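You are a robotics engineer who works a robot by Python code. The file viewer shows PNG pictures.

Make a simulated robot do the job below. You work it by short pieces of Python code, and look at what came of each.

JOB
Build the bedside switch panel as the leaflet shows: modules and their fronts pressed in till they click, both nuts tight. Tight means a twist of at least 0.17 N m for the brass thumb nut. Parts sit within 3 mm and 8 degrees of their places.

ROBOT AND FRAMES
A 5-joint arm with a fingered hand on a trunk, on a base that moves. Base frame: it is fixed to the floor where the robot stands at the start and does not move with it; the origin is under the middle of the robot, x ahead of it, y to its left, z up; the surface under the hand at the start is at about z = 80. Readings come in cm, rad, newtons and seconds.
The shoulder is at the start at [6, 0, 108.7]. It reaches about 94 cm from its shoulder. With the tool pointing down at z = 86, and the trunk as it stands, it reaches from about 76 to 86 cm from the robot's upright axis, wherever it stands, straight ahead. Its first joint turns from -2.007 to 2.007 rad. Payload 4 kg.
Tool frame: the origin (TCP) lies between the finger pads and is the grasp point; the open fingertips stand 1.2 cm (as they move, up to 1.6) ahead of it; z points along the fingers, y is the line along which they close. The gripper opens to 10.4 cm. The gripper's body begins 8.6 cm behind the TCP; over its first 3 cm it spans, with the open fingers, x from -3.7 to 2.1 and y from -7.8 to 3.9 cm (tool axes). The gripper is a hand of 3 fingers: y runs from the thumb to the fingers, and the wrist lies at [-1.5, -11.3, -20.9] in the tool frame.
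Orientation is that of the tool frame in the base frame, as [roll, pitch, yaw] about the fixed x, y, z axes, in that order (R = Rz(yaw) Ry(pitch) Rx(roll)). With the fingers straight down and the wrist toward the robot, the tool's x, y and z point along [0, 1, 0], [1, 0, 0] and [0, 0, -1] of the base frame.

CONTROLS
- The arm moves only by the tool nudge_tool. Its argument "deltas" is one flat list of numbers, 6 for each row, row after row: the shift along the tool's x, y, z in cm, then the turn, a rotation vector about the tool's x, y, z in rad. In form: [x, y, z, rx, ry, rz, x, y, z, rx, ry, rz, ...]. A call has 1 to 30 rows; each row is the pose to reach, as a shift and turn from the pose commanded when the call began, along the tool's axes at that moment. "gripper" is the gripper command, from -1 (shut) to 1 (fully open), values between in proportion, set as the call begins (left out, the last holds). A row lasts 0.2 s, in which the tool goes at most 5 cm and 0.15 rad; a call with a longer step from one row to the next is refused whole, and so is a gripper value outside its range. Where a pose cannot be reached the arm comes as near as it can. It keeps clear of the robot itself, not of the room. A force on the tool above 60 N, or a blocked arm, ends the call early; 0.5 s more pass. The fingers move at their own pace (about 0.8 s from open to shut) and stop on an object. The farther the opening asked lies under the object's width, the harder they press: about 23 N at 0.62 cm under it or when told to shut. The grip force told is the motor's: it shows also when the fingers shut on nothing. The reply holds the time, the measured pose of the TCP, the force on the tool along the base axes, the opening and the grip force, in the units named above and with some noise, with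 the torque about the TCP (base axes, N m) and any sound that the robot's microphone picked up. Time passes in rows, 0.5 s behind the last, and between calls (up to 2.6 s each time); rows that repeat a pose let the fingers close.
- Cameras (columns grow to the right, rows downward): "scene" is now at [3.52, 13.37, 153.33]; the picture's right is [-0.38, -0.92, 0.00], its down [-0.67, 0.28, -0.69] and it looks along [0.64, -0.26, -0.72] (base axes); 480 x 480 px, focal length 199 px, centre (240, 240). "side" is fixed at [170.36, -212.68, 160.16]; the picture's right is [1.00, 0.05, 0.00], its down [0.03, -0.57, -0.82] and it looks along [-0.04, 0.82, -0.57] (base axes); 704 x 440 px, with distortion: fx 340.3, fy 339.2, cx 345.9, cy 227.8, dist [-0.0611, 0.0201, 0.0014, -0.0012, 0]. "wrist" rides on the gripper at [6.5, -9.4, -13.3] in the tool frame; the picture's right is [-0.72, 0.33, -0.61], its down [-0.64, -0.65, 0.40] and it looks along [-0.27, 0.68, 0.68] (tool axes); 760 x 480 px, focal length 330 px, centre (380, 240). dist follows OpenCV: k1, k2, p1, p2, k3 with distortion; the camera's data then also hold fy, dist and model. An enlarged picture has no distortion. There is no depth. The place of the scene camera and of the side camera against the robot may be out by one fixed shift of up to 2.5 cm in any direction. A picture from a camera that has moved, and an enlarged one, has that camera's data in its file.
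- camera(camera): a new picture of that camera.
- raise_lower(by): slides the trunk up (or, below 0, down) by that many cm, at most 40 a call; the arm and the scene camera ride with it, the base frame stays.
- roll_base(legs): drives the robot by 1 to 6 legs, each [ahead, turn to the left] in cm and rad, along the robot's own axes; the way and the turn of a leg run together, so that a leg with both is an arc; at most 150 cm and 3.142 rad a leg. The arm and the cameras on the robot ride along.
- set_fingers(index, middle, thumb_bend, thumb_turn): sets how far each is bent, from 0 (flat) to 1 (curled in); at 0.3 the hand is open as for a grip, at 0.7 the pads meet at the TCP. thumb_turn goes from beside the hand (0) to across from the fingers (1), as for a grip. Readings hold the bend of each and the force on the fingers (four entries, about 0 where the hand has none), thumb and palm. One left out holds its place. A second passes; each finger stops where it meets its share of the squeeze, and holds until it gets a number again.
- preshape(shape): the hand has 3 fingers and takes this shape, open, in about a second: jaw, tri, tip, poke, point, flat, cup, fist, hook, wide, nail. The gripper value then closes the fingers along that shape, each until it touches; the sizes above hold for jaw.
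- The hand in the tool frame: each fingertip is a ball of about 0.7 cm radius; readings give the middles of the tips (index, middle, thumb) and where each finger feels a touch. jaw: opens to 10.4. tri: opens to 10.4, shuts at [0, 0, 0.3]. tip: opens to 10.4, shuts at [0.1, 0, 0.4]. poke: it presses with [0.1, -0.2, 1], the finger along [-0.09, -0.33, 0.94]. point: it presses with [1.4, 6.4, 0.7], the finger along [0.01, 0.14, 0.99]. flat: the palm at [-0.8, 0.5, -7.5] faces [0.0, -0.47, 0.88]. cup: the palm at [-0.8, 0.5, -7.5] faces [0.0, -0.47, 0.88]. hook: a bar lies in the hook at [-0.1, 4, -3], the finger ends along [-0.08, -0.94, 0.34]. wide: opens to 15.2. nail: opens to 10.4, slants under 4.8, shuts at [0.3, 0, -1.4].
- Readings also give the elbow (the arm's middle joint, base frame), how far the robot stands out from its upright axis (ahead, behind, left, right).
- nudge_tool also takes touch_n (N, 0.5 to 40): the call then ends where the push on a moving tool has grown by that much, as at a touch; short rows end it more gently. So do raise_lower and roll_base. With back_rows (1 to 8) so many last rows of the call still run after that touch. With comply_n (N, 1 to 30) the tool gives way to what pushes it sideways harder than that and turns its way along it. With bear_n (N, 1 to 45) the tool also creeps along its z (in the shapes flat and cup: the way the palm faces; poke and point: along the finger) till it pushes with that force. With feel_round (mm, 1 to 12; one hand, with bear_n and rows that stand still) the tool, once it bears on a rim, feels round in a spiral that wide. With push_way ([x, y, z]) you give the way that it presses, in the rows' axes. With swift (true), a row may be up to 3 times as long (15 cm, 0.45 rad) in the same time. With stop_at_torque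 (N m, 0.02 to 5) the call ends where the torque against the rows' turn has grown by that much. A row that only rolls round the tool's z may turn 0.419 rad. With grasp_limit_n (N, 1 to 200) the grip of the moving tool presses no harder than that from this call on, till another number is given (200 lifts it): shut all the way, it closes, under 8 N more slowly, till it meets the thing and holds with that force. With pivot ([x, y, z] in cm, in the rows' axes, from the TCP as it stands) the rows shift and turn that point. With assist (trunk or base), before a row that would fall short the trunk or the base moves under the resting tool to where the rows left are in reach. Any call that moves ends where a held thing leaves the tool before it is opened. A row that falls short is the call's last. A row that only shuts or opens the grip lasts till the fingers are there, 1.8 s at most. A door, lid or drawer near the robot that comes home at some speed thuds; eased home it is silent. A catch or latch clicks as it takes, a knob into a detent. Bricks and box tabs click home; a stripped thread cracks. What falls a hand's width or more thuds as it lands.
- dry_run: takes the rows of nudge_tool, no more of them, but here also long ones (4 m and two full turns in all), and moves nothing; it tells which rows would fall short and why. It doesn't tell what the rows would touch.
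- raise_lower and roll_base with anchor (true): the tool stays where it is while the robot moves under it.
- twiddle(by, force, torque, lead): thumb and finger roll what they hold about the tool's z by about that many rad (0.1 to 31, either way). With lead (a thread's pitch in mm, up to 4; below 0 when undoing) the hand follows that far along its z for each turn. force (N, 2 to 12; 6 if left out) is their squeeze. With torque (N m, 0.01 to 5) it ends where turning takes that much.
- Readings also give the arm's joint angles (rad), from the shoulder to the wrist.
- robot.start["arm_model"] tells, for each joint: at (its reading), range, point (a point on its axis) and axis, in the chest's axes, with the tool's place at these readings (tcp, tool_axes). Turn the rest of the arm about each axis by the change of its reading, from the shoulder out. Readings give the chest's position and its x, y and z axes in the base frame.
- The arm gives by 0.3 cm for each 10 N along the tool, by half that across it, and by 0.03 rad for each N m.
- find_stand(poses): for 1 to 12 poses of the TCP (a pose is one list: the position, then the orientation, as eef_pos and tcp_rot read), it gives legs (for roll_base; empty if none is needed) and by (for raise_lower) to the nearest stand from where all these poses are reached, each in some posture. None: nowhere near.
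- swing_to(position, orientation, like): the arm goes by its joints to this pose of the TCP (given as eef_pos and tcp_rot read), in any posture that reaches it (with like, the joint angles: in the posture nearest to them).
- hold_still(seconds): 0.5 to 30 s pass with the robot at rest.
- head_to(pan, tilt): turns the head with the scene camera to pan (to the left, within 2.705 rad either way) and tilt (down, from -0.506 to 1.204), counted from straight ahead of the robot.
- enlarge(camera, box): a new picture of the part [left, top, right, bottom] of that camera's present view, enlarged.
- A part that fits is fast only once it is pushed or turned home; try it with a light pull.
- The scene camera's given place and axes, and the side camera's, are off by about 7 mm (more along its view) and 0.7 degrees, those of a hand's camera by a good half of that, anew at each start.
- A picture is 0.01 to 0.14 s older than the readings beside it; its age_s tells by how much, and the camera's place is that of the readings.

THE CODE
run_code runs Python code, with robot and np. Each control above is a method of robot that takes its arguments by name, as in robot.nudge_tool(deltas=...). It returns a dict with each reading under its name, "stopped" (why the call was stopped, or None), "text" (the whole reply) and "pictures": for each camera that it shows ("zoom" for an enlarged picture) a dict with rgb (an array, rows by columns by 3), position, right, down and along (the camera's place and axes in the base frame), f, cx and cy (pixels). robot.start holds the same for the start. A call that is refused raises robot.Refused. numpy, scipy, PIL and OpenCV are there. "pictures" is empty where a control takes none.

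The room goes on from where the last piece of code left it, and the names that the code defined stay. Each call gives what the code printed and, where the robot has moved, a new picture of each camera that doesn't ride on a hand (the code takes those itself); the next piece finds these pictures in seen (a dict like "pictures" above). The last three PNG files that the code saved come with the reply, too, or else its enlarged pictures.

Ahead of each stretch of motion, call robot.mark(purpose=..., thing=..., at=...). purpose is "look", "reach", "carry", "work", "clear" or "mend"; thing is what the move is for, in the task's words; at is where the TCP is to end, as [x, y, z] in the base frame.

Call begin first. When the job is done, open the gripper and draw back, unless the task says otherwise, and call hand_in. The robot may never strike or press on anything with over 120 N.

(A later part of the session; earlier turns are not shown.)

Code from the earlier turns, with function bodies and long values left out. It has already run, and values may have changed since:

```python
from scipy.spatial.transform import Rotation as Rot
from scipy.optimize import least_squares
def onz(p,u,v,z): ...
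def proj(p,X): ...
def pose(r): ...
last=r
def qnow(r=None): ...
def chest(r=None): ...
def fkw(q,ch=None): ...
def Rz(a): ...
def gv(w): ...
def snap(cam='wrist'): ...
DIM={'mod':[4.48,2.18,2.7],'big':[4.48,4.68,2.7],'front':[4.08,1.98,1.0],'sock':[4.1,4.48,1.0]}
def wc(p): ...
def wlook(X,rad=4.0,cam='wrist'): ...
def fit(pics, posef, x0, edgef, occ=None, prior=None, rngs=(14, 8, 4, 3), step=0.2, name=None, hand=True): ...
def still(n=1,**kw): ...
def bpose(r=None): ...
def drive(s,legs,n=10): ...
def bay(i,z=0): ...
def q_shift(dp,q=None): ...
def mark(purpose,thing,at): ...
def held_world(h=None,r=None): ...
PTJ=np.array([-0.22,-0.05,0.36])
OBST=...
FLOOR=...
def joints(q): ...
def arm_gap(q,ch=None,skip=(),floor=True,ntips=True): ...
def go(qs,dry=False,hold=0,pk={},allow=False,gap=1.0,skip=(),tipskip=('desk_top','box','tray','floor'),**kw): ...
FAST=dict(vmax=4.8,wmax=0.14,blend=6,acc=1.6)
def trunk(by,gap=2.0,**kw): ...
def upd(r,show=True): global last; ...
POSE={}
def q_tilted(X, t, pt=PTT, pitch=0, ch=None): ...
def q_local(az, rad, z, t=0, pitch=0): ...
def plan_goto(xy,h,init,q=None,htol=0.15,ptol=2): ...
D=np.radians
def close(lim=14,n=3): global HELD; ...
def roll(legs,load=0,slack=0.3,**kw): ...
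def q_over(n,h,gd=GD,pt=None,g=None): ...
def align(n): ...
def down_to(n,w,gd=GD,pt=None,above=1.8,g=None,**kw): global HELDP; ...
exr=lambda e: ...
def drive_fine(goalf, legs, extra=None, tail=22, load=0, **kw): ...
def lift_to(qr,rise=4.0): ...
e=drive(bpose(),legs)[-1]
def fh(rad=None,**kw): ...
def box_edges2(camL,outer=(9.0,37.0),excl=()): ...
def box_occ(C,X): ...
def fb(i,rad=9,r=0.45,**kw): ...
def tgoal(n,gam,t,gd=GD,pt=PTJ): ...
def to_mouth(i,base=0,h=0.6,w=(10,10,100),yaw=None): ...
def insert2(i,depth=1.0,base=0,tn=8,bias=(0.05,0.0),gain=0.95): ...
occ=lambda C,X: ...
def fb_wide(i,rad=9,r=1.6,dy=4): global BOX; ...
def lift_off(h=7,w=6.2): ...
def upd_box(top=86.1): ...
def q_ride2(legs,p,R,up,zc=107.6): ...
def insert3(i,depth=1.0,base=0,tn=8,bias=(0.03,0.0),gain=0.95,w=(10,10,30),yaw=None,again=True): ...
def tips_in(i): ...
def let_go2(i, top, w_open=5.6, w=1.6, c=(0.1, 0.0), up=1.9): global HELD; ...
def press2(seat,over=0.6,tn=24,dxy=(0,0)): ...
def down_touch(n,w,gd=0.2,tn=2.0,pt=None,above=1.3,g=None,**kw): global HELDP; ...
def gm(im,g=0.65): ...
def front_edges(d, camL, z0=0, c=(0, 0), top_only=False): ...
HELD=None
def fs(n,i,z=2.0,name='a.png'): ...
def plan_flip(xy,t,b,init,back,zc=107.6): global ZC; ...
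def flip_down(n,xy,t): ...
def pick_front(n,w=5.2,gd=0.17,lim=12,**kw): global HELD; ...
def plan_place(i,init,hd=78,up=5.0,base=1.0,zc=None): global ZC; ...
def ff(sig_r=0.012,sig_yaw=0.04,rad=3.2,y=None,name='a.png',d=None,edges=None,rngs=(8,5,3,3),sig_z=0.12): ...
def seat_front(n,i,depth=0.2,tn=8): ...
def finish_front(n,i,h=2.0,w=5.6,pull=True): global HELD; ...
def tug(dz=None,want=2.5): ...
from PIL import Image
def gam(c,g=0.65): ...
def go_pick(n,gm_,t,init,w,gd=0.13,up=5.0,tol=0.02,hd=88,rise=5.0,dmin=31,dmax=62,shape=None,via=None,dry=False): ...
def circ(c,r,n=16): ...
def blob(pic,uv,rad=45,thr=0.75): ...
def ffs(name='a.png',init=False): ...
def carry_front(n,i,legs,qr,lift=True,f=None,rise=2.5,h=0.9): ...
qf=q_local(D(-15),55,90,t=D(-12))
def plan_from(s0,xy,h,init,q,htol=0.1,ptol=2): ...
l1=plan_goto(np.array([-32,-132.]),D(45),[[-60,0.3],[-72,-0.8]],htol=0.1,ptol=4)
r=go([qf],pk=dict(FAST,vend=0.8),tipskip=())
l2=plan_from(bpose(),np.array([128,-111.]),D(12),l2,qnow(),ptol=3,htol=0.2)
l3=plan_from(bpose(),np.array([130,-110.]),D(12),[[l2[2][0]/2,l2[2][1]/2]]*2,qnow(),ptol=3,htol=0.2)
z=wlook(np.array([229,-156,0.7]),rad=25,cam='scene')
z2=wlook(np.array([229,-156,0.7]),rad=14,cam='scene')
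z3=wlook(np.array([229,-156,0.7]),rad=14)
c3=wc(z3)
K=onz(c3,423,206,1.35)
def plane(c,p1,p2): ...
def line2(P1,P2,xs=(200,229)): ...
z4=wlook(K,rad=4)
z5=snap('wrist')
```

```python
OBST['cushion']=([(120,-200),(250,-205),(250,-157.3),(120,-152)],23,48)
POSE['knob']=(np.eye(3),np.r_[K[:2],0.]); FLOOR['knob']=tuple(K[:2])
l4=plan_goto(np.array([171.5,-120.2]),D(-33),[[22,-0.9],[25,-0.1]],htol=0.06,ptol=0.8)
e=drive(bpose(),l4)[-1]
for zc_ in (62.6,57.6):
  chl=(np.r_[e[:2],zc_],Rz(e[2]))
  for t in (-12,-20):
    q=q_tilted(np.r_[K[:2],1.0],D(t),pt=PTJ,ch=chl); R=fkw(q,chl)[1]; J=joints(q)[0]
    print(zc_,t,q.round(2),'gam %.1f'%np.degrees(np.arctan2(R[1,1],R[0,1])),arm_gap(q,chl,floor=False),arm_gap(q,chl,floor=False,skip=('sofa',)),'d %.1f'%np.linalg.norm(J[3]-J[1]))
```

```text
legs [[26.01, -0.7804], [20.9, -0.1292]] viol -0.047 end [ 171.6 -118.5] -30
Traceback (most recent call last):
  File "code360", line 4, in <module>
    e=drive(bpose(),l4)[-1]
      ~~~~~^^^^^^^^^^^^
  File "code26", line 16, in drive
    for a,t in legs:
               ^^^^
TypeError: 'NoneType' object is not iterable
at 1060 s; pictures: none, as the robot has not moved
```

```python
l4=plan_goto(np.array([169.5,-118.2]),D(-33),[[22,-0.9],[25,-0.1]],htol=0.06,ptol=0.8)
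e=drive(bpose(),l4)[-1]
for zc_ in (62.6,57.6):
  chl=(np.r_[e[:2],zc_],Rz(e[2]))
  for t in (-12,-20):
    q=q_tilted(np.r_[K[:2],1.0],D(t),pt=PTJ,ch=chl); R=fkw(q,chl)[1]; J=joints(q)[0]
    print(zc_,t,q.round(2),'gam %.1f'%np.degrees(np.arctan2(R[1,1],R[0,1])),arm_gap(q,chl,floor=False),arm_gap(q,chl,floor=False,skip=('sofa',)),'d %.1f'%np.linalg.norm(J[3]-J[1]))
```

```text
legs [[13.71, -0.5503], [29.88, -0.3593]] viol -0.000 end [ 168.9 -117.7] -30
62.6 -12 [ 0.05  1.94  0.51  0.02 -0.34] gam -17.2 (-1.2, 'sofa', 'knM') (0.8, 'cushion', 'wrist') d 69.1
62.6 -20 [ 0.04  1.91  0.59 -0.08 -0.54] gam -7.5 (-0.5, 'sofa', 'middle') (2.1, 'cushion', 'wrist') d 68.6
57.6 -12 [ 0.05  1.7   0.86 -0.09 -0.34] gam -17.2 (-1.2, 'sofa', 'knM') (0.8, 'cushion', 'wrist') d 66.3
57.6 -20 [ 0.04  1.69  0.9  -0.18 -0.54] gam -7.5 (-0.5, 'sofa', 'middle') (2.1, 'cushion', 'wrist') d 65.7
at 1060 s; pictures: none, as the robot has not moved
```

```python
roll(l4)
pc,Rc=chest(); chl=(pc+[0,0,-50],Rc)
qr=q_tilted(np.array([226,-147.5,9.0]),D(-16),pt=PTJ,ch=chl); print(qr.round(2),fkw(qr)[0],[arm_gap(qr,(pc+[0,0,-d_],Rc)) for d_ in (0,10,20,30,40,50)])
qm=q_tilted(np.array([222,-148,76.0]),D(-14),pt=PTJ)
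go([qm,qr],pk=FAST,tipskip=(),dry=True)
```

```text
t1065 p[213.72, -159.07, 90.24] F[0.4, -0.2, -0.7] w5.51 g0
base [ 169.23 -117.72] -29.3 planned [ 168.92 -117.66] -29.6 read [169.26, -117.63, -0.512]
[-0.04  1.29  1.61 -0.45 -0.44] [ 226.087 -147.198   59.285] [(8.2, 'night', 'cam'), (6.9, 'cushion', 'middle'), (6.9, 'cushion', 'middle'), (6.9, 'cushion', 'middle'), (7.2, 'cushion', 'knM'), (7.5, 'cushion', 'palm0')]
11 (8.2, 'night', 'cam') every row is in reach
at 1065 s; pictures: scene, side
```

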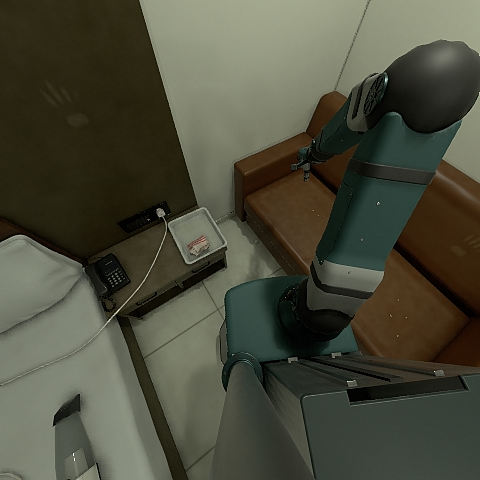

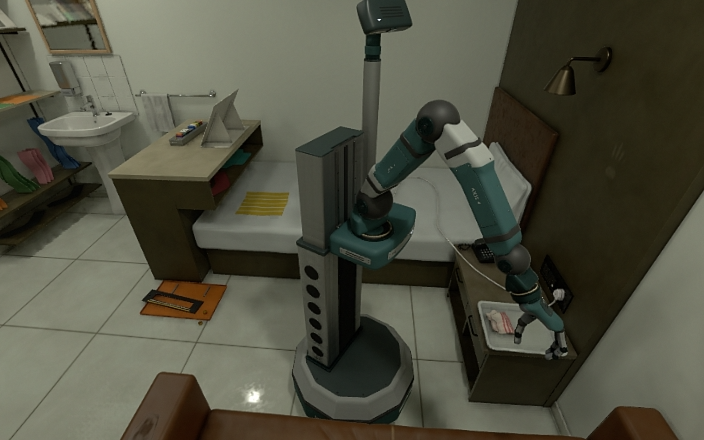

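```python
r=go([qm,qr],pk=dict(FAST,vend=0.8),tipskip=(),gripper=gv(4.2)); assert np.linalg.norm(pose(r)[0]-fkw(qr)[0])<1.5
zA=wlook(K,rad=22); 
trunk(-40)
zB=wlook(K,rad=12)
Image.fromarray(gm(zA['rgb'])).save('a.png'); Image.fromarray(gm(zB['rgb'])).save('b.png'); Image.fromarray(gm(snap('wrist')['rgb'])).save('c.png')
print(proj(wc(zA),K[None]),proj(wc(zB),K[None]))
```

```text
t1067 p[226.16, -147.07, 59.26] F[0.3, -0.2, 0.2] w4.22 g0
t1073 p[226.26, -147.17, 19.39] F[-1.0, 0.2, 0.1] w4.22 g0
[[315.639 238.786]] [[410.95 242.49]]
at 1073 s; pictures: scene, side, a.png, b.png, c.png
```

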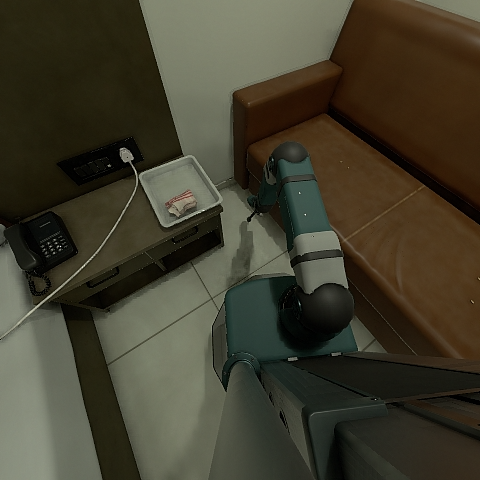

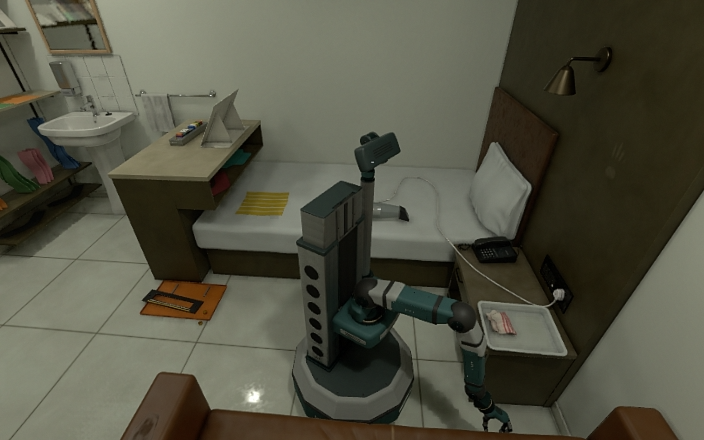

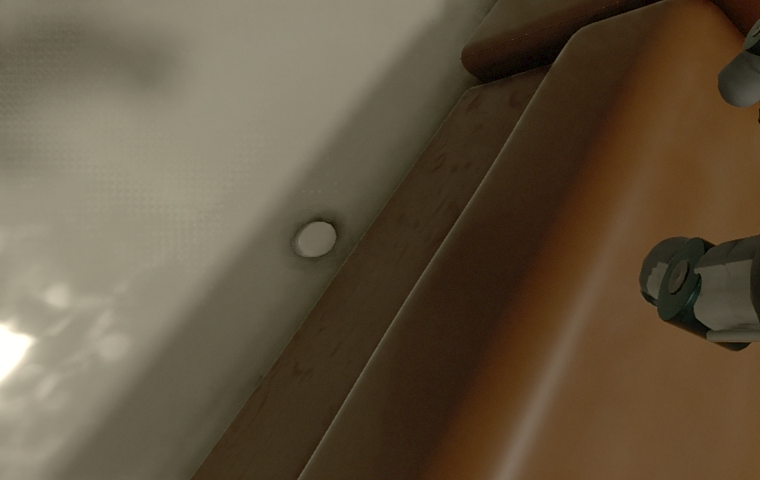

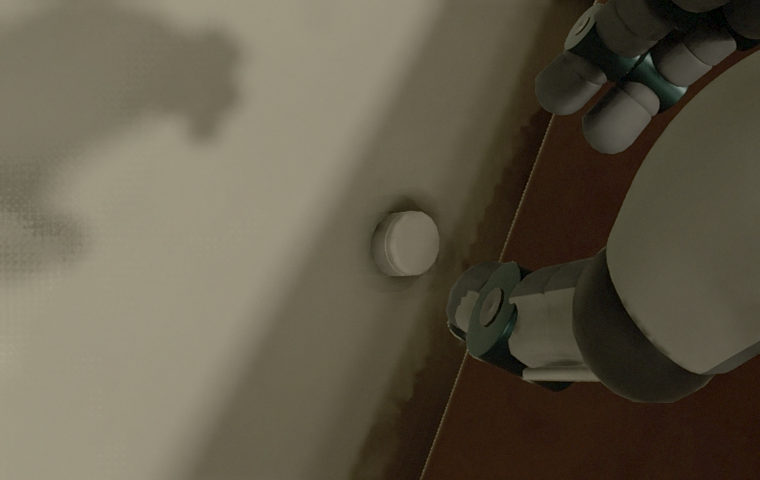

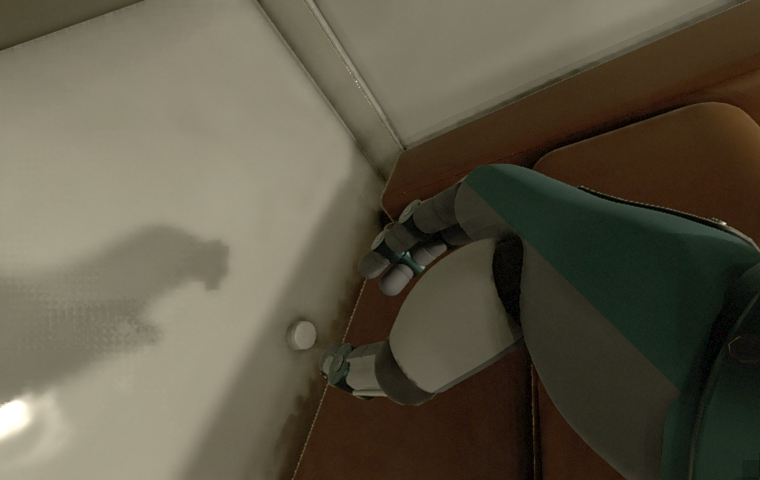

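```python
cA,cB=wc(zA),wc(zB)
print(onz(cA,317,238,1.35),onz(cB,413,242,1.35))
print('lower edge',line2(plane(cA,(467,91),(192,480)),plane(cB,(553,115),(421,480)),xs=(220,231,240)),line2(plane(c3,(607,88),(277,480)),plane(cA,(467,91),(192,480)),xs=(220,231,240)))
print('cushion',line2(plane(cA,(551,68),(299,480)),plane(c3,(760,165),(538,480)),xs=(220,231)))
f5=snap('wrist'); cf=wc(f5)
print('cushion2',line2(plane(cA,(551,68),(299,480)),plane(cf,(532,355),(534,480)),xs=(220,231)))
```

```text
[ 231.196 -157.17     1.35 ] [ 231.17  -157.212    1.35 ]
lower edge [array([ 220. , -158.8,    5.8]), array([ 231. , -159.1,    5.6]), array([ 240. , -159.3,    5.4])] [array([ 220. , -159. ,    5.1]), array([ 231. , -159.2,    5.2]), array([ 240. , -159.4,    5.2])]
cushion [array([ 220. , -156.6,   25.6]), array([ 231. , -156.7,   25.6])]
cushion2 [array([ 220. , -157. ,   24.7]), array([ 231. , -157.1,   24.8])]
at 1073 s; pictures: none, as the robot has not moved
```

```python
SOFA0=OBST['sofa']
OBST['sofa']=([(120,-200),(250,-205),(250,-159.6),(120,-156.4)],5.3,25)
OBST['cushion']=([(120,-200),(250,-205),(250,-157.2),(120,-154)],24.5,48)
K=np.array([231.18,-157.2,0.]); POSE['knob']=(np.eye(3),K.copy())
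pc,Rc=chest(); chl=(pc+[0,0,-10],Rc)
for t in (-16,-20,-22,-25):
    q=q_tilted(K+[0,0,1.1],D(t),pt=PTJ,ch=chl); R=fkw(q,chl)[1]; J=joints(q)[0]
    print(t,q.round(2),'gam %.1f'%np.degrees(np.arctan2(R[1,1],R[0,1])),arm_gap(q,chl,floor=False,skip=('cushion',)),arm_gap(q,chl,floor=False,skip=('sofa',)),'d %.1f'%np.linalg.norm(J[3]-J[1]))
```

```text
-16 [ 0.05  1.67  0.92 -0.15 -0.44] gam -12.4 (-0.1, 'sofa', 'knM') (2.1, 'cushion', 'wrist') d 65.5
-20 [ 0.05  1.67  0.94 -0.19 -0.54] gam -7.8 (0.5, 'sofa', 'knM') (2.8, 'cushion', 'wrist') d 65.2
-22 [ 0.05  1.67  0.96 -0.22 -0.59] gam -5.6 (0.9, 'sofa', 'knM') (3.2, 'cushion', 'wrist') d 65.1
-25 [ 0.04  1.67  0.98 -0.26 -0.66] gam -2.5 (1.3, 'sofa', 'knM') (3.8, 'cushion', 'wrist') d 64.8
at 1073 s; pictures: none, as the robot has not moved
```

```python
trunk(-10)
qa=q_tilted(K+[-0.5,2.0,4.6],D(-22),pt=PTJ)
r=go([qa],pk=dict(vmax=3,vend=0.3,acc=0.7),tipskip=(),gap=0.8)
zC=wlook(K+[0,0,0.7],rad=3.0); Image.fromarray(gm(zC['rgb'])).resize((1140,720),Image.LANCZOS).save('a.png'); print(proj(wc(zC),np.array([K+[0,0,1.35]])))
```

```text
t1075 p[226.13, -147.12, 9.45] F[-0.6, -0.9, -0.5] w4.22 g0
t1077 p[230.74, -154.93, 4.7] F[-0.1, -1.3, 0.2] w4.22 g0
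[[440.583 237.218]]
at 1077 s; pictures: scene, side, a.png
```

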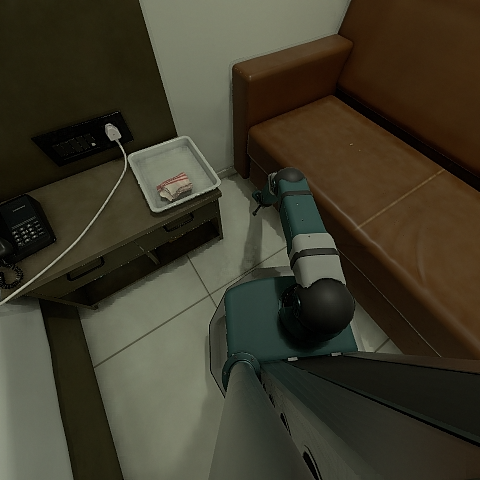

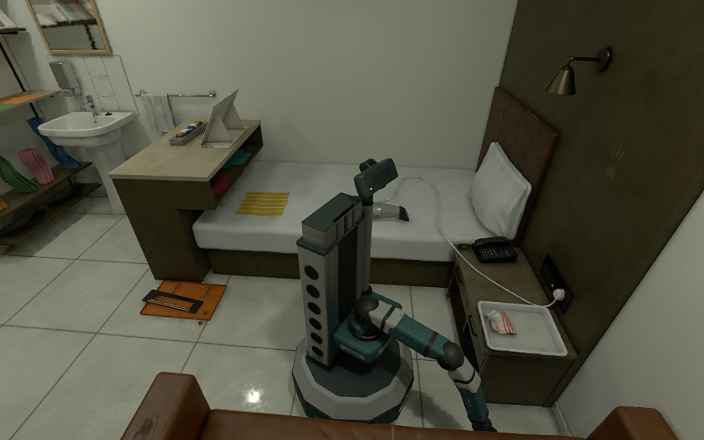

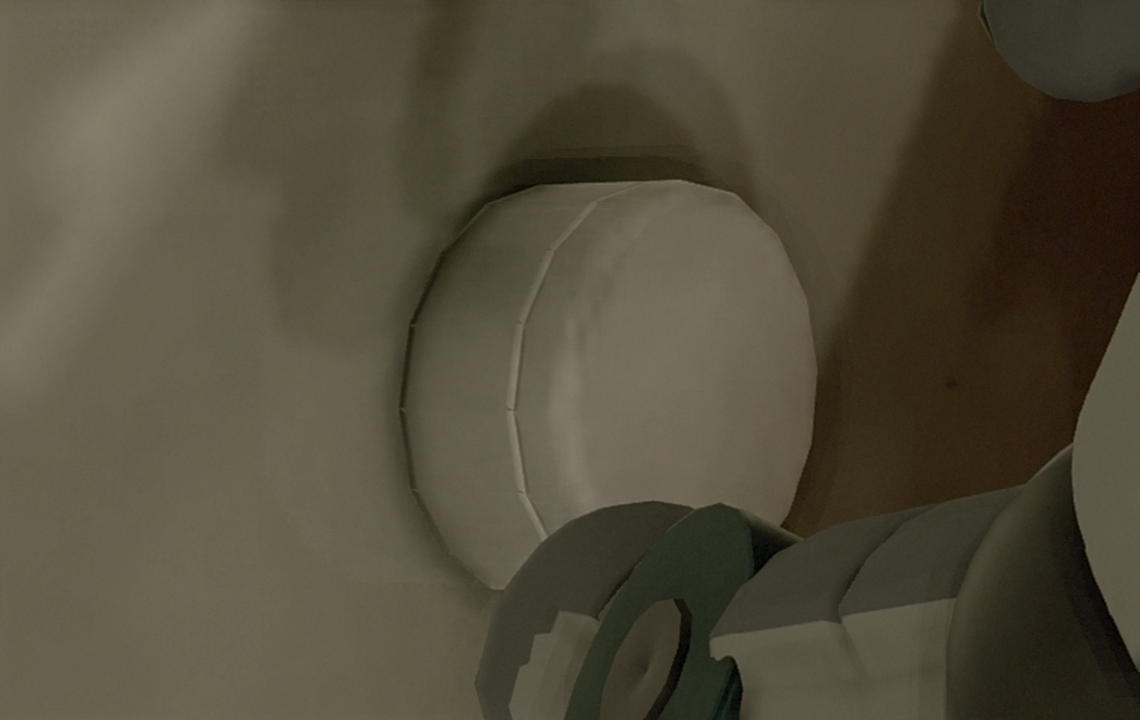

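```python
cC=wc(zC)
bot=np.array([(541,185),(487,204),(443,252),(413,325),(402,409),(414,489),(447,553),(493,588)])/1.5
top=np.array([(596,200),(552,251),(522,323),(511,410),(524,492)])/1.5
cap=np.array([(680,180),(736,193),(779,236),(808,299),(818,370),(812,449)])/1.5
def ring(x,r,z,ks,ph): a=ph+np.array(ks)*np.pi/8; return np.c_[x[0]+r*np.cos(a),x[1]+r*np.sin(a),np.full(len(a),z)]
for z0 in (0,0.1,0.2):
    def f(x): return np.r_[(proj(cC,ring(x,x[2],z0,range(8),x[3]))-bot).ravel(),(proj(cC,ring(x,x[2],z0+x[4],range(1,6),x[3]))-top).ravel(),(proj(cC,ring(x,x[5],z0+x[6],range(0,-6,-1),x[7]))-cap).ravel()]
    s=least_squares(f,[K[0],K[1],1.5,1.0,1.0,1.4,1.5,0.8]); print(z0,s.x.round(3),np.abs(s.fun).mean().round(2),np.abs(s.fun).max().round(1))
print(onz(cB,413,242,1.5),onz(cB,413,242,1.7))
```

```text
0 [ 231.104 -157.533    1.508    0.646    1.065    1.52     1.459    0.645] 0.83 5.3
0.1 [ 231.047 -157.438    1.498    0.646    1.058    1.51     1.449    0.645] 0.83 5.3
0.2 [ 230.991 -157.343    1.488    0.646    1.051    1.5      1.439    0.645] 0.83 5.3
[ 231.105 -157.104    1.5  ] [ 231.018 -156.961    1.7  ]
at 1077 s; pictures: none, as the robot has not moved
```

```python
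DIM['knob']=[3.0,3.0,1.48]
K=np.array([231.02,-157.39,0.15]); POSE['knob']=(Rz(0.646),K.copy())
qb=q_tilted(K+[0,0,1.13],D(-23),pt=PTJ); qa=q_tilted(K+[0,0.7,2.6],D(-23),pt=PTJ); pb,Rb=fkw(qb)
print(arm_gap(qb,floor=False))
mark('reach','knob',pb)
r=go([qa,qb],pk=dict(vmax=1.0,vend=0.12,acc=0.25,blend=1.0),touch_n=2.2,gap=0.5); print(pose(r)[0]-pb,r['finger forces'],r['fingertips'])
HELDP=dict(n='knob',R=Rb.T@POSE['knob'][0],t=Rb.T@(K-pose(r)[0]))
zD=wlook(K+[0,0,0.7],rad=3.6); Image.fromarray(gm(zD['rgb'])).resize((1140,720),Image.LANCZOS).save('a.png')
```

```text
(0.8, 'sofa', 'knM')
t1079 p[231.04, -156.96, 1.47] F[0.2, -0.4, 0.4] w4.22 g0
[-0.057  0.092 -0.055] [0.0, 0.0, 0.0, 0.1, 0.0, 0.1] [[0.63, 2.82, 0.36], [-0.95, 2.78, 0.28], [-0.03, -2.94, 0.28]]
at 1079 s; pictures: scene, side, a.png
```

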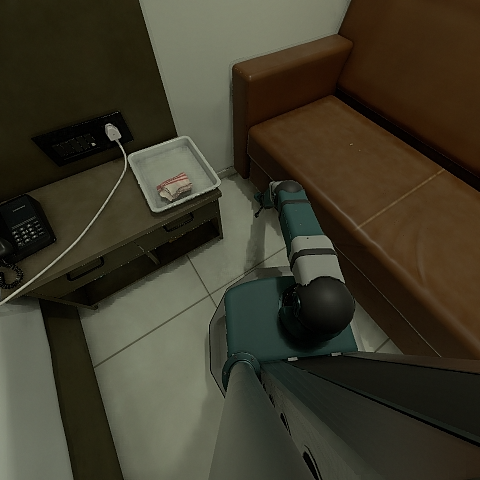

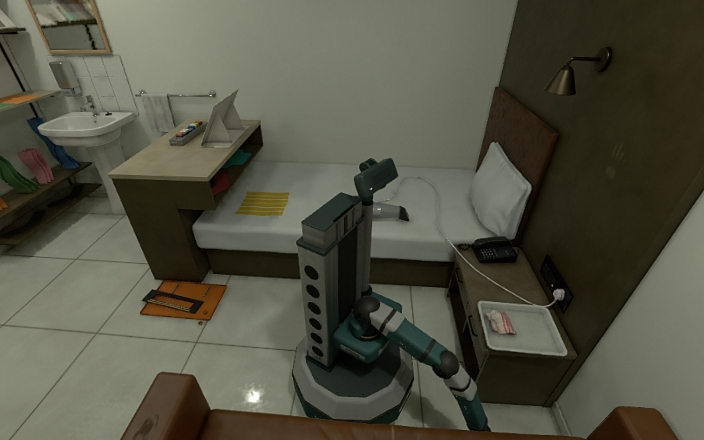

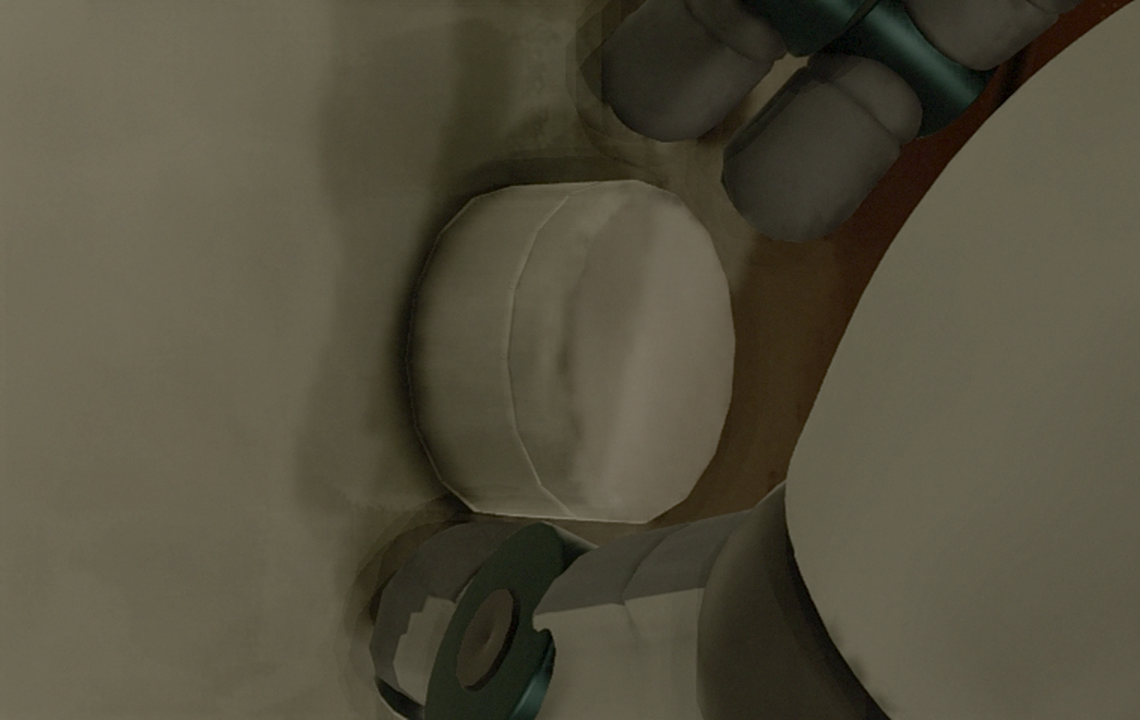

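```python
def knob_edges(c,r=1.5,h1=1.05,h=1.45,n=16):
    a_=np.arange(n+1)*2*np.pi/n; V=np.c_[np.cos(a_),np.sin(a_)]*r; E=[]; vis=[]
    for i in range(n):
        m=(V[i]+V[i+1])/2; vis.append((c[:2]-m)@m>0); A_,B_=V[i]*0.95+V[i+1]*0.05,V[i]*0.05+V[i+1]*0.95
        if vis[-1]: E+=[(np.r_[A_,0],np.r_[B_,0]),(np.r_[A_,h1],np.r_[B_,h1])]
        else: E.append((np.r_[A_,h],np.r_[B_,h]))
    for i in range(n):
        if vis[i]!=vis[i-1]: E.append((np.r_[V[i],0.05],np.r_[V[i],h-0.15]))
    return E
def fk_(name='a.png',rngs=(10,6,4,3),sr=0.05,pic=None,sy=0.15):
    Rw,tw=held_world(); pic=pic or wlook(tw+Rw[:,2]*0.7,3.2); pp,R=pose(pic['read']); H=dict(HELD); cz=np.array([0,0,0.9])
    def hp(x): Rh=H['R']@Rot.from_rotvec(x[3:6]).as_matrix(); return Rh,H['t']+H['R']@cz+x[:3]-Rh@cz
    def posef(x): Rh,th=hp(x); return R@Rh,pp+R@th
    x,info=fit([(pic,wc(pic))],posef,np.full(6,1e-3),knob_edges,prior=lambda x:np.repeat(np.r_[x[:3]/sy,x[3:5]/sr,x[5]/0.2]/3,16),rngs=rngs,name=name,step=0.08)
    HELD['R'],HELD['t']=hp(x); print('held centre',(HELD['t']+HELD['R']@cz).round(3),'axis',HELD['R'][:,2].round(3),'change',x[:3].round(2),np.degrees(x[3:]).round(1),info['n']-96,info['inl']); return pic
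HELD=dict(HELDP); fk_(pic=zD,name='b.png',sr=0.01); HELDP=dict(HELD)
r=close(14,n=2); assert 2.0<r['width']<3.1
mark('carry','knob',bay(5,2.6))
r=go([q_shift([0,0.3,0.7]),q_shift([-1,4,2.5]),q_shift([-4,9,6])],pk=dict(vmax=2.5,vend=1.0,acc=0.5),gap=0.3); print(r['finger forces'],r['width'])
fk_();
```

```text
held centre [ 0.015 -0.245  0.212] axis [-0.394 -0.004 -0.919] change [ 0.25 -0.26 -0.34] [-0.  -0.3  4.5] 64 0.94
t1081 p[231.03, -156.95, 1.48] F[-0.11, -0.01, 0.19] w2.26 g10 touch: [[0.43, 1.17, 0.25], [-0.86, 1.34, 0.36], [-0.07, -1.56, 0.27]]
   forces [7.7, 3.7, 0.0, 0.1, 10.6, 0.0] [[0.64, 1.5, 0.38], [-1.18, 1.71, 0.34], [0.02, -2.13, 0.35]]
t1083 p[227.22, -147.99, 7.53] F[-0.6, 0.2, -0.4] w2.28 g14 touch: [[0.4, 1.25, 0.25], [-0.83, 1.33, 0.5], [0.03, -1.41, 0.31]]
[8.4, 3.3, 0.1, 0.0, 11.2, 0.0] 2.28
held centre [ 0.064 -0.488  0.052] axis [-0.46  -0.002 -0.888] change [ 0.05 -0.24 -0.16] [ 3.1 -2.8 -3.5] 91 0.87
at 1083 s; pictures: scene, side, b.png, a.png
```

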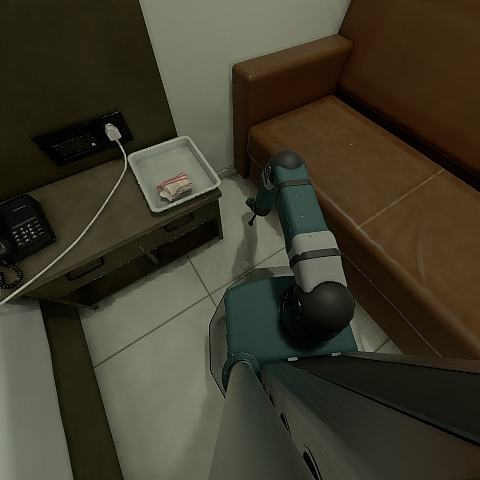

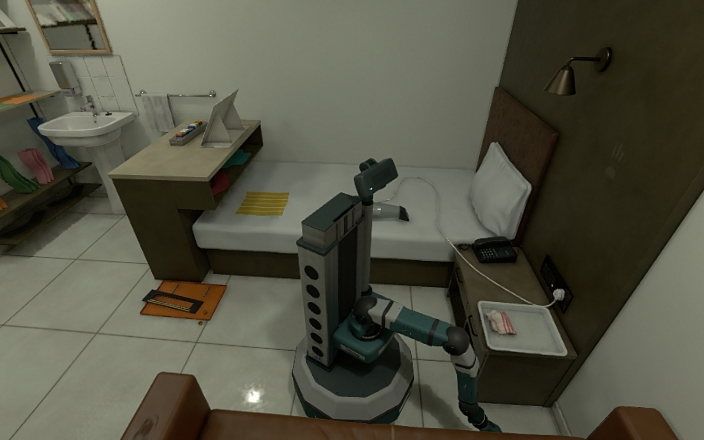

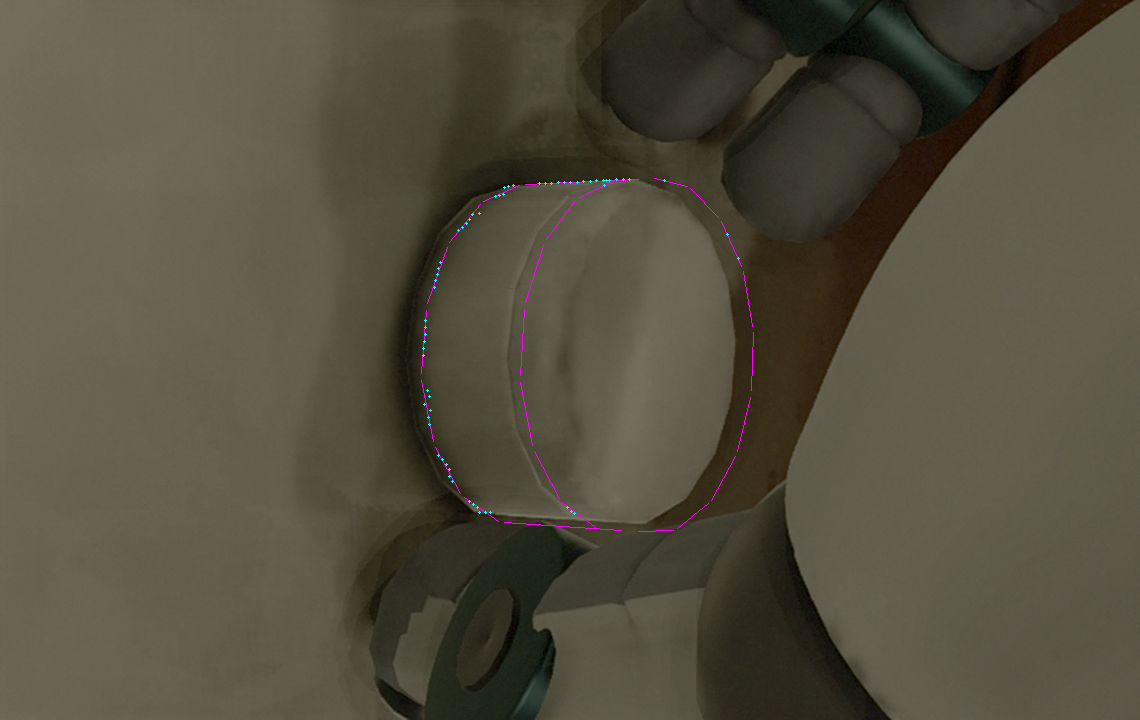

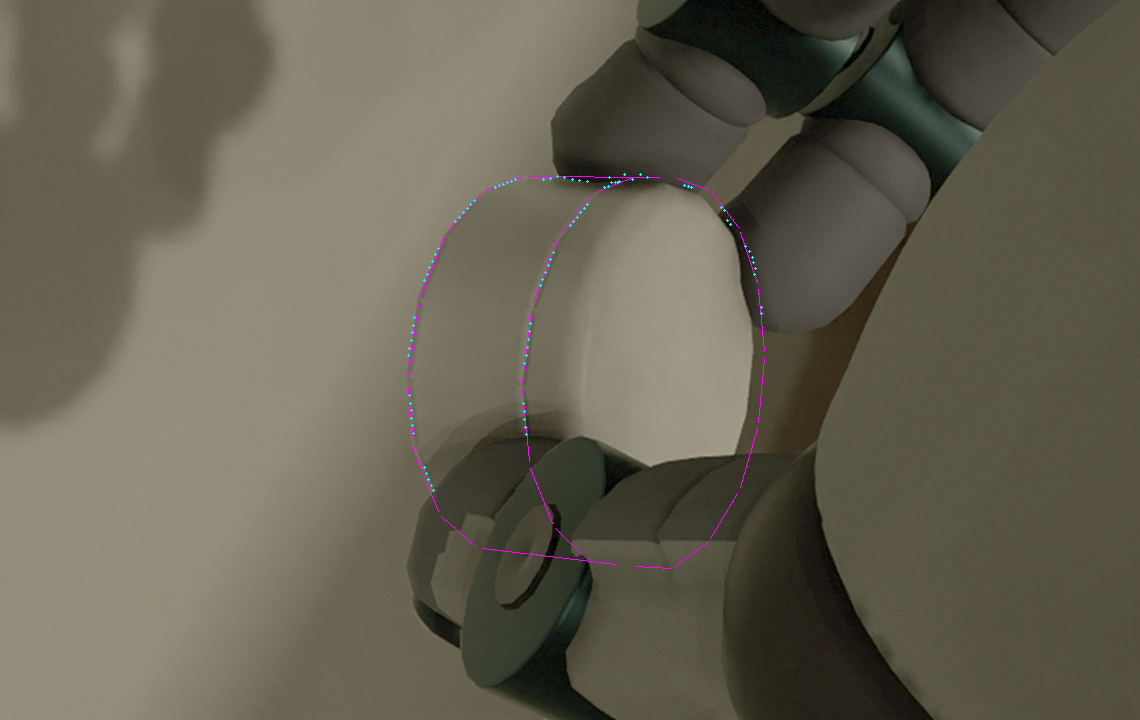

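```python
POSE.pop('knob',None); FLOOR.pop('knob',None)
trunk(40); trunk(10)
qf=q_local(D(-10),55,91,t=D(-23))
r=go([q_shift([-2,0,16]),qf],pk=dict(FAST,vend=0.8),tipskip=()); assert np.linalg.norm(pose(r)[0]-fkw(qf)[0])<1.5 and r['width']>2
OBST['sofa']=SOFA0; OBST.pop('cushion')
lb=plan_from(bpose(),np.array([120,-112.]),D(15),[[-30,0.4],[-22,0.4]],qnow(),ptol=2,htol=0.1)
e=drive(bpose(),lb)[-1]
lc=plan_from(e,np.array([-6,-134.]),D(85),[[-70,-0.4],[-35,0.1],[-30,1.5]],qnow(),ptol=4,htol=0.1)
```

```text
t1089 p[227.29, -148.02, 47.42] F[-0.4, -0.2, -0.8] w2.26 g13 touch: [[0.43, 1.23, 0.31], [-0.86, 1.28, 0.58], [0.0, -1.52, 0.32]]
t1091 p[227.21, -148.07, 57.52] F[-0.5, -0.2, -0.4] w2.26 g13 touch: [[0.42, 1.22, 0.25], [-0.79, 1.3, 0.47], [0.03, -1.52, 0.35]]
t1093 p[217.05, -155.23, 91.41] F[0.1, -1.3, -0.2] w2.15 g14 touch: [[0.36, 1.21, 0.41], [-0.76, 1.43, 0.6], [-0.14, -1.47, 0.22]]
legs [[-14.67, 0.3071], [-33.68, 0.367]] viol -0.000 end [ 122.  -111.8] 9
legs [[-23.09, 0.0875], [-86.22, -0.337], [-22.31, 1.4712]] viol -0.000 end [  -2.4 -135.7] 79
at 1093 s; pictures: scene, side
```

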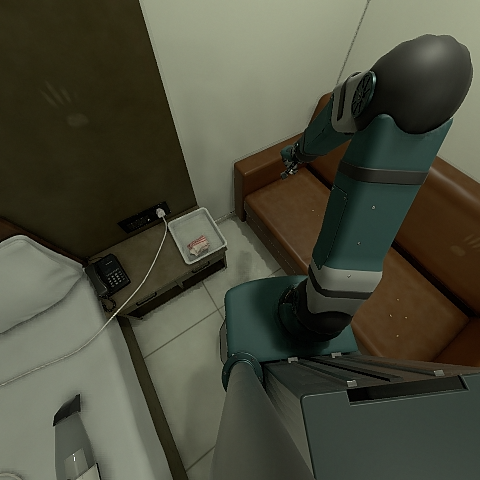

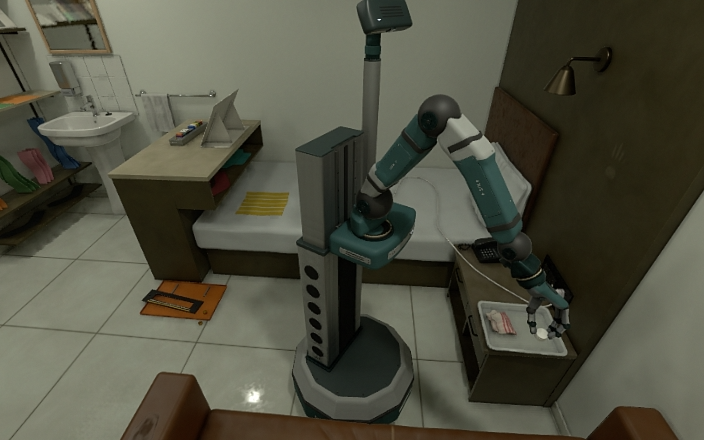

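```python
print(last['fingertips'],last['finger forces'],last['bend'])
Rw,tw=held_world(); zE=wlook(tw+Rw[:,2]*0.7,3.2); Image.fromarray(gm(zE['rgb'])).resize((1140,720),Image.LANCZOS).save('a.png')
zs_=wlook(tw+Rw[:,2]*0.7,4,cam='side'); Image.fromarray(gm(zs_['rgb'])).save('b.png')
```

```text
[[0.48, 1.57, 0.37], [-1.08, 1.76, 0.29], [0.02, -2.06, 0.26]] [9.4, 5.1, 0.1, 0.0, 12.2, 0.0] [0.63, 0.63, 0.6, 1.0]
at 1093 s; pictures: a.png, b.png
```

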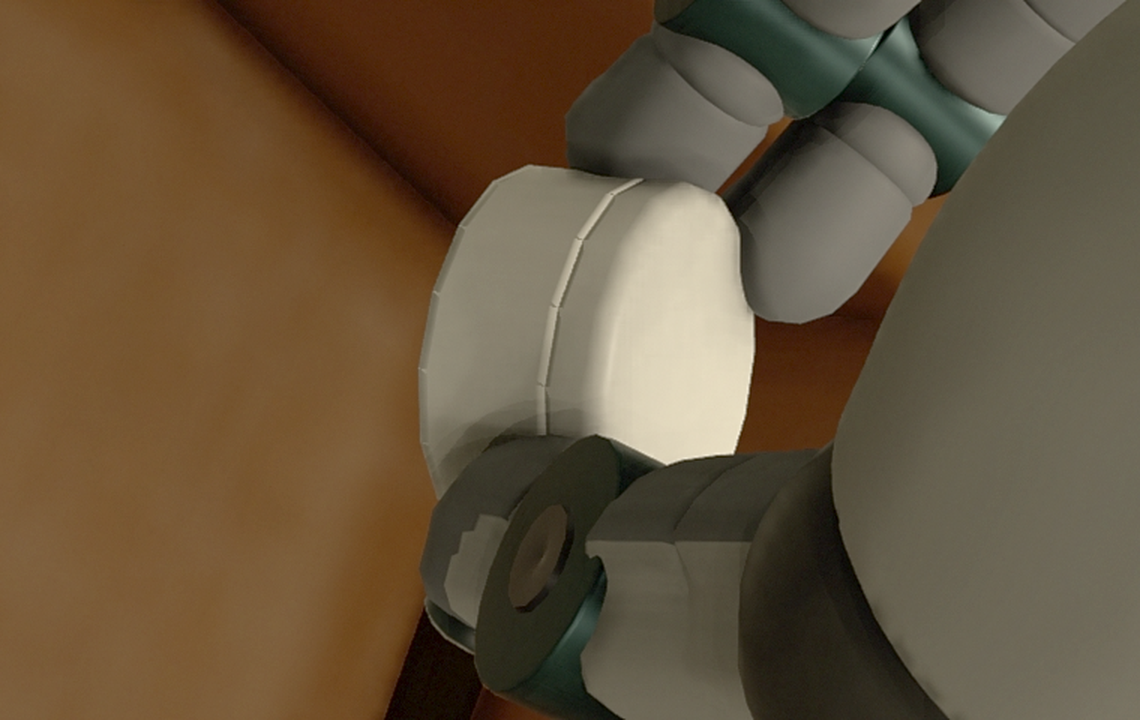

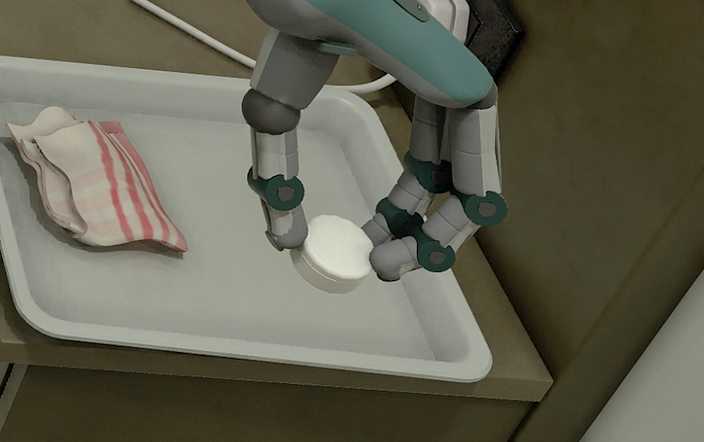

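```python
r=still(8,gripper=-1,grasp_limit_n=7); print(r['finger forces'],r['fingertips'])
zF=wlook(tw+Rw[:,2]*0.7,3.2); Image.fromarray(gm(zF['rgb'])).resize((1140,720),Image.LANCZOS).save('a.png')
```

```text
t1095 p[217.0, -155.27, 91.41] F[0.02, 0.17, -0.04] w2.16 g5 touch: [[0.35, 1.32, 0.44], [-0.85, 1.28, 0.63], [0.0, -1.51, 0.38]]
[3.9, 1.3, 0.0, 0.0, 4.2, 0.0] [[0.48, 1.57, 0.37], [-1.08, 1.76, 0.29], [0.09, -2.09, 0.27]]
at 1095 s; pictures: scene, side, a.png
```

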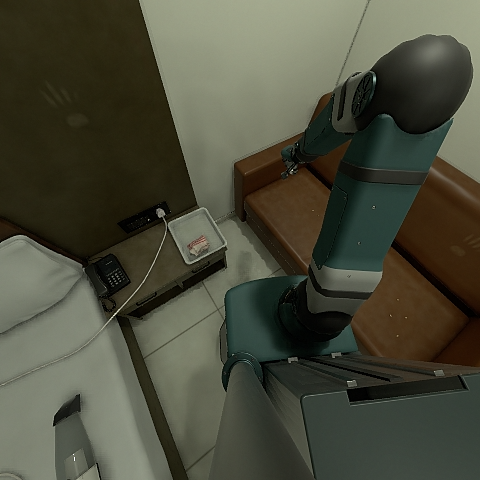

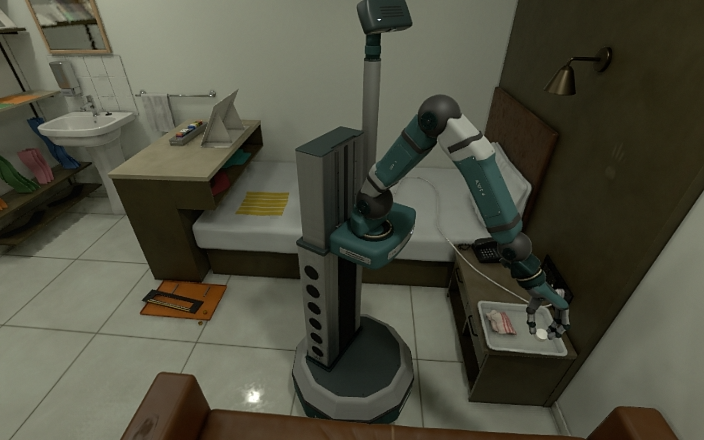

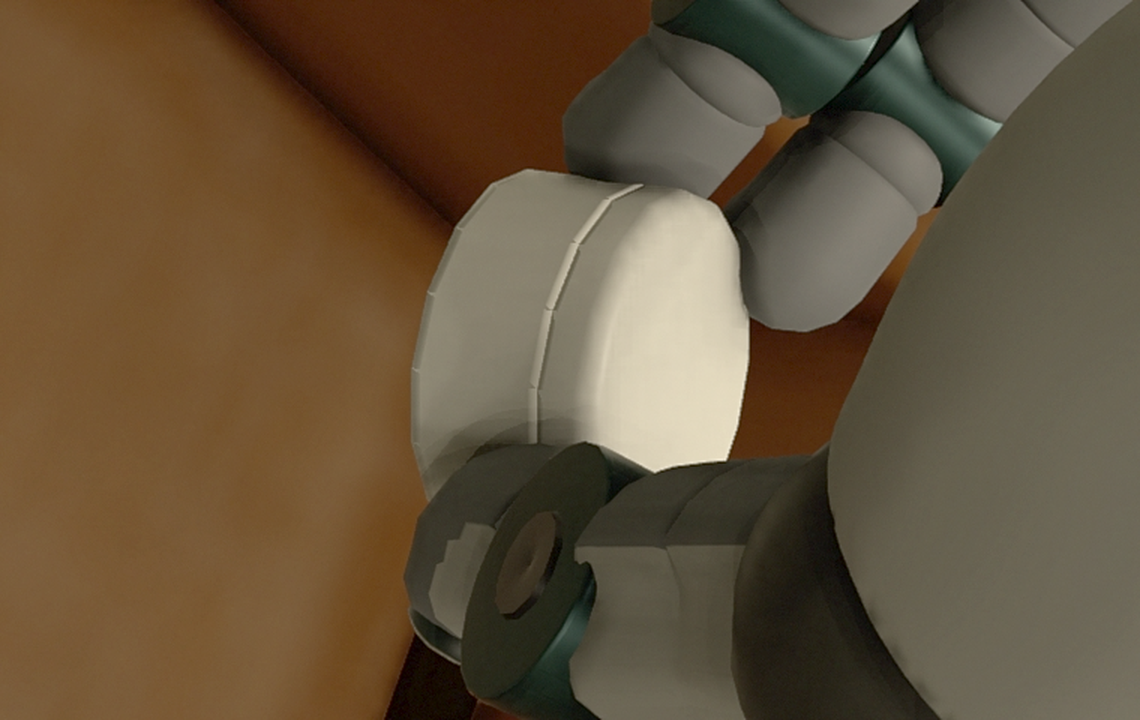

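```python
upd(robot.hold_still(seconds=2.0))
zG=wlook(tw+Rw[:,2]*0.7,3.2)
def vfit(pic,bot,top,k0,kt,cap=None,x0=None):
    cam=wc(pic); pp,R=pose(pic['read']); H=dict(HELD); cz=np.array([0,0,0.9])
    def hp(x): Rh=H['R']@Rot.from_rotvec(x[3:6]).as_matrix(); return Rh,H['t']+H['R']@cz+x[:3]-Rh@cz
    def P(x,ks,z): Rh,th=hp(x); a=np.array(ks)*np.pi/8; return proj(cam,(np.c_[1.5*np.cos(a),1.5*np.sin(a),np.full(len(a),z)]@Rh.T+th)@R.T+pp)
    best=None
    for k in range(16):
        f=lambda x:np.r_[(P(x,k+np.arange(len(bot)),0)-bot).ravel(),(P(x,k+kt+np.arange(len(top)),1.05)-top).ravel(),x[:3]*3,x[5]*3]
        s=least_squares(f,np.zeros(6))
        if best is None or s.cost<best.cost: best=s
    return hp(best.x),best
a=zF['rgb'].astype(float); b=zG['rgb'].astype(float)
Image.fromarray(np.clip(128+3*(b-a),0,255).astype(np.uint8)).resize((1140,720)).save('b.png'); Image.fromarray(gm(zG['rgb'])).resize((1140,720),Image.LANCZOS).save('a.png')
print(last['finger forces'],last['width'])
```

```text
t1097 p[217.0, -155.27, 91.41] F[0.13, 0.13, -0.02] w2.13 g4 touch: [[0.28, 1.17, 0.48], [-0.79, 1.31, 0.58], [-0.06, -1.58, 0.39]]
[3.8, 1.2, 0.0, 0.0, 4.0, 0.0] 2.13
at 1097 s; pictures: scene, side, b.png, a.png
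```

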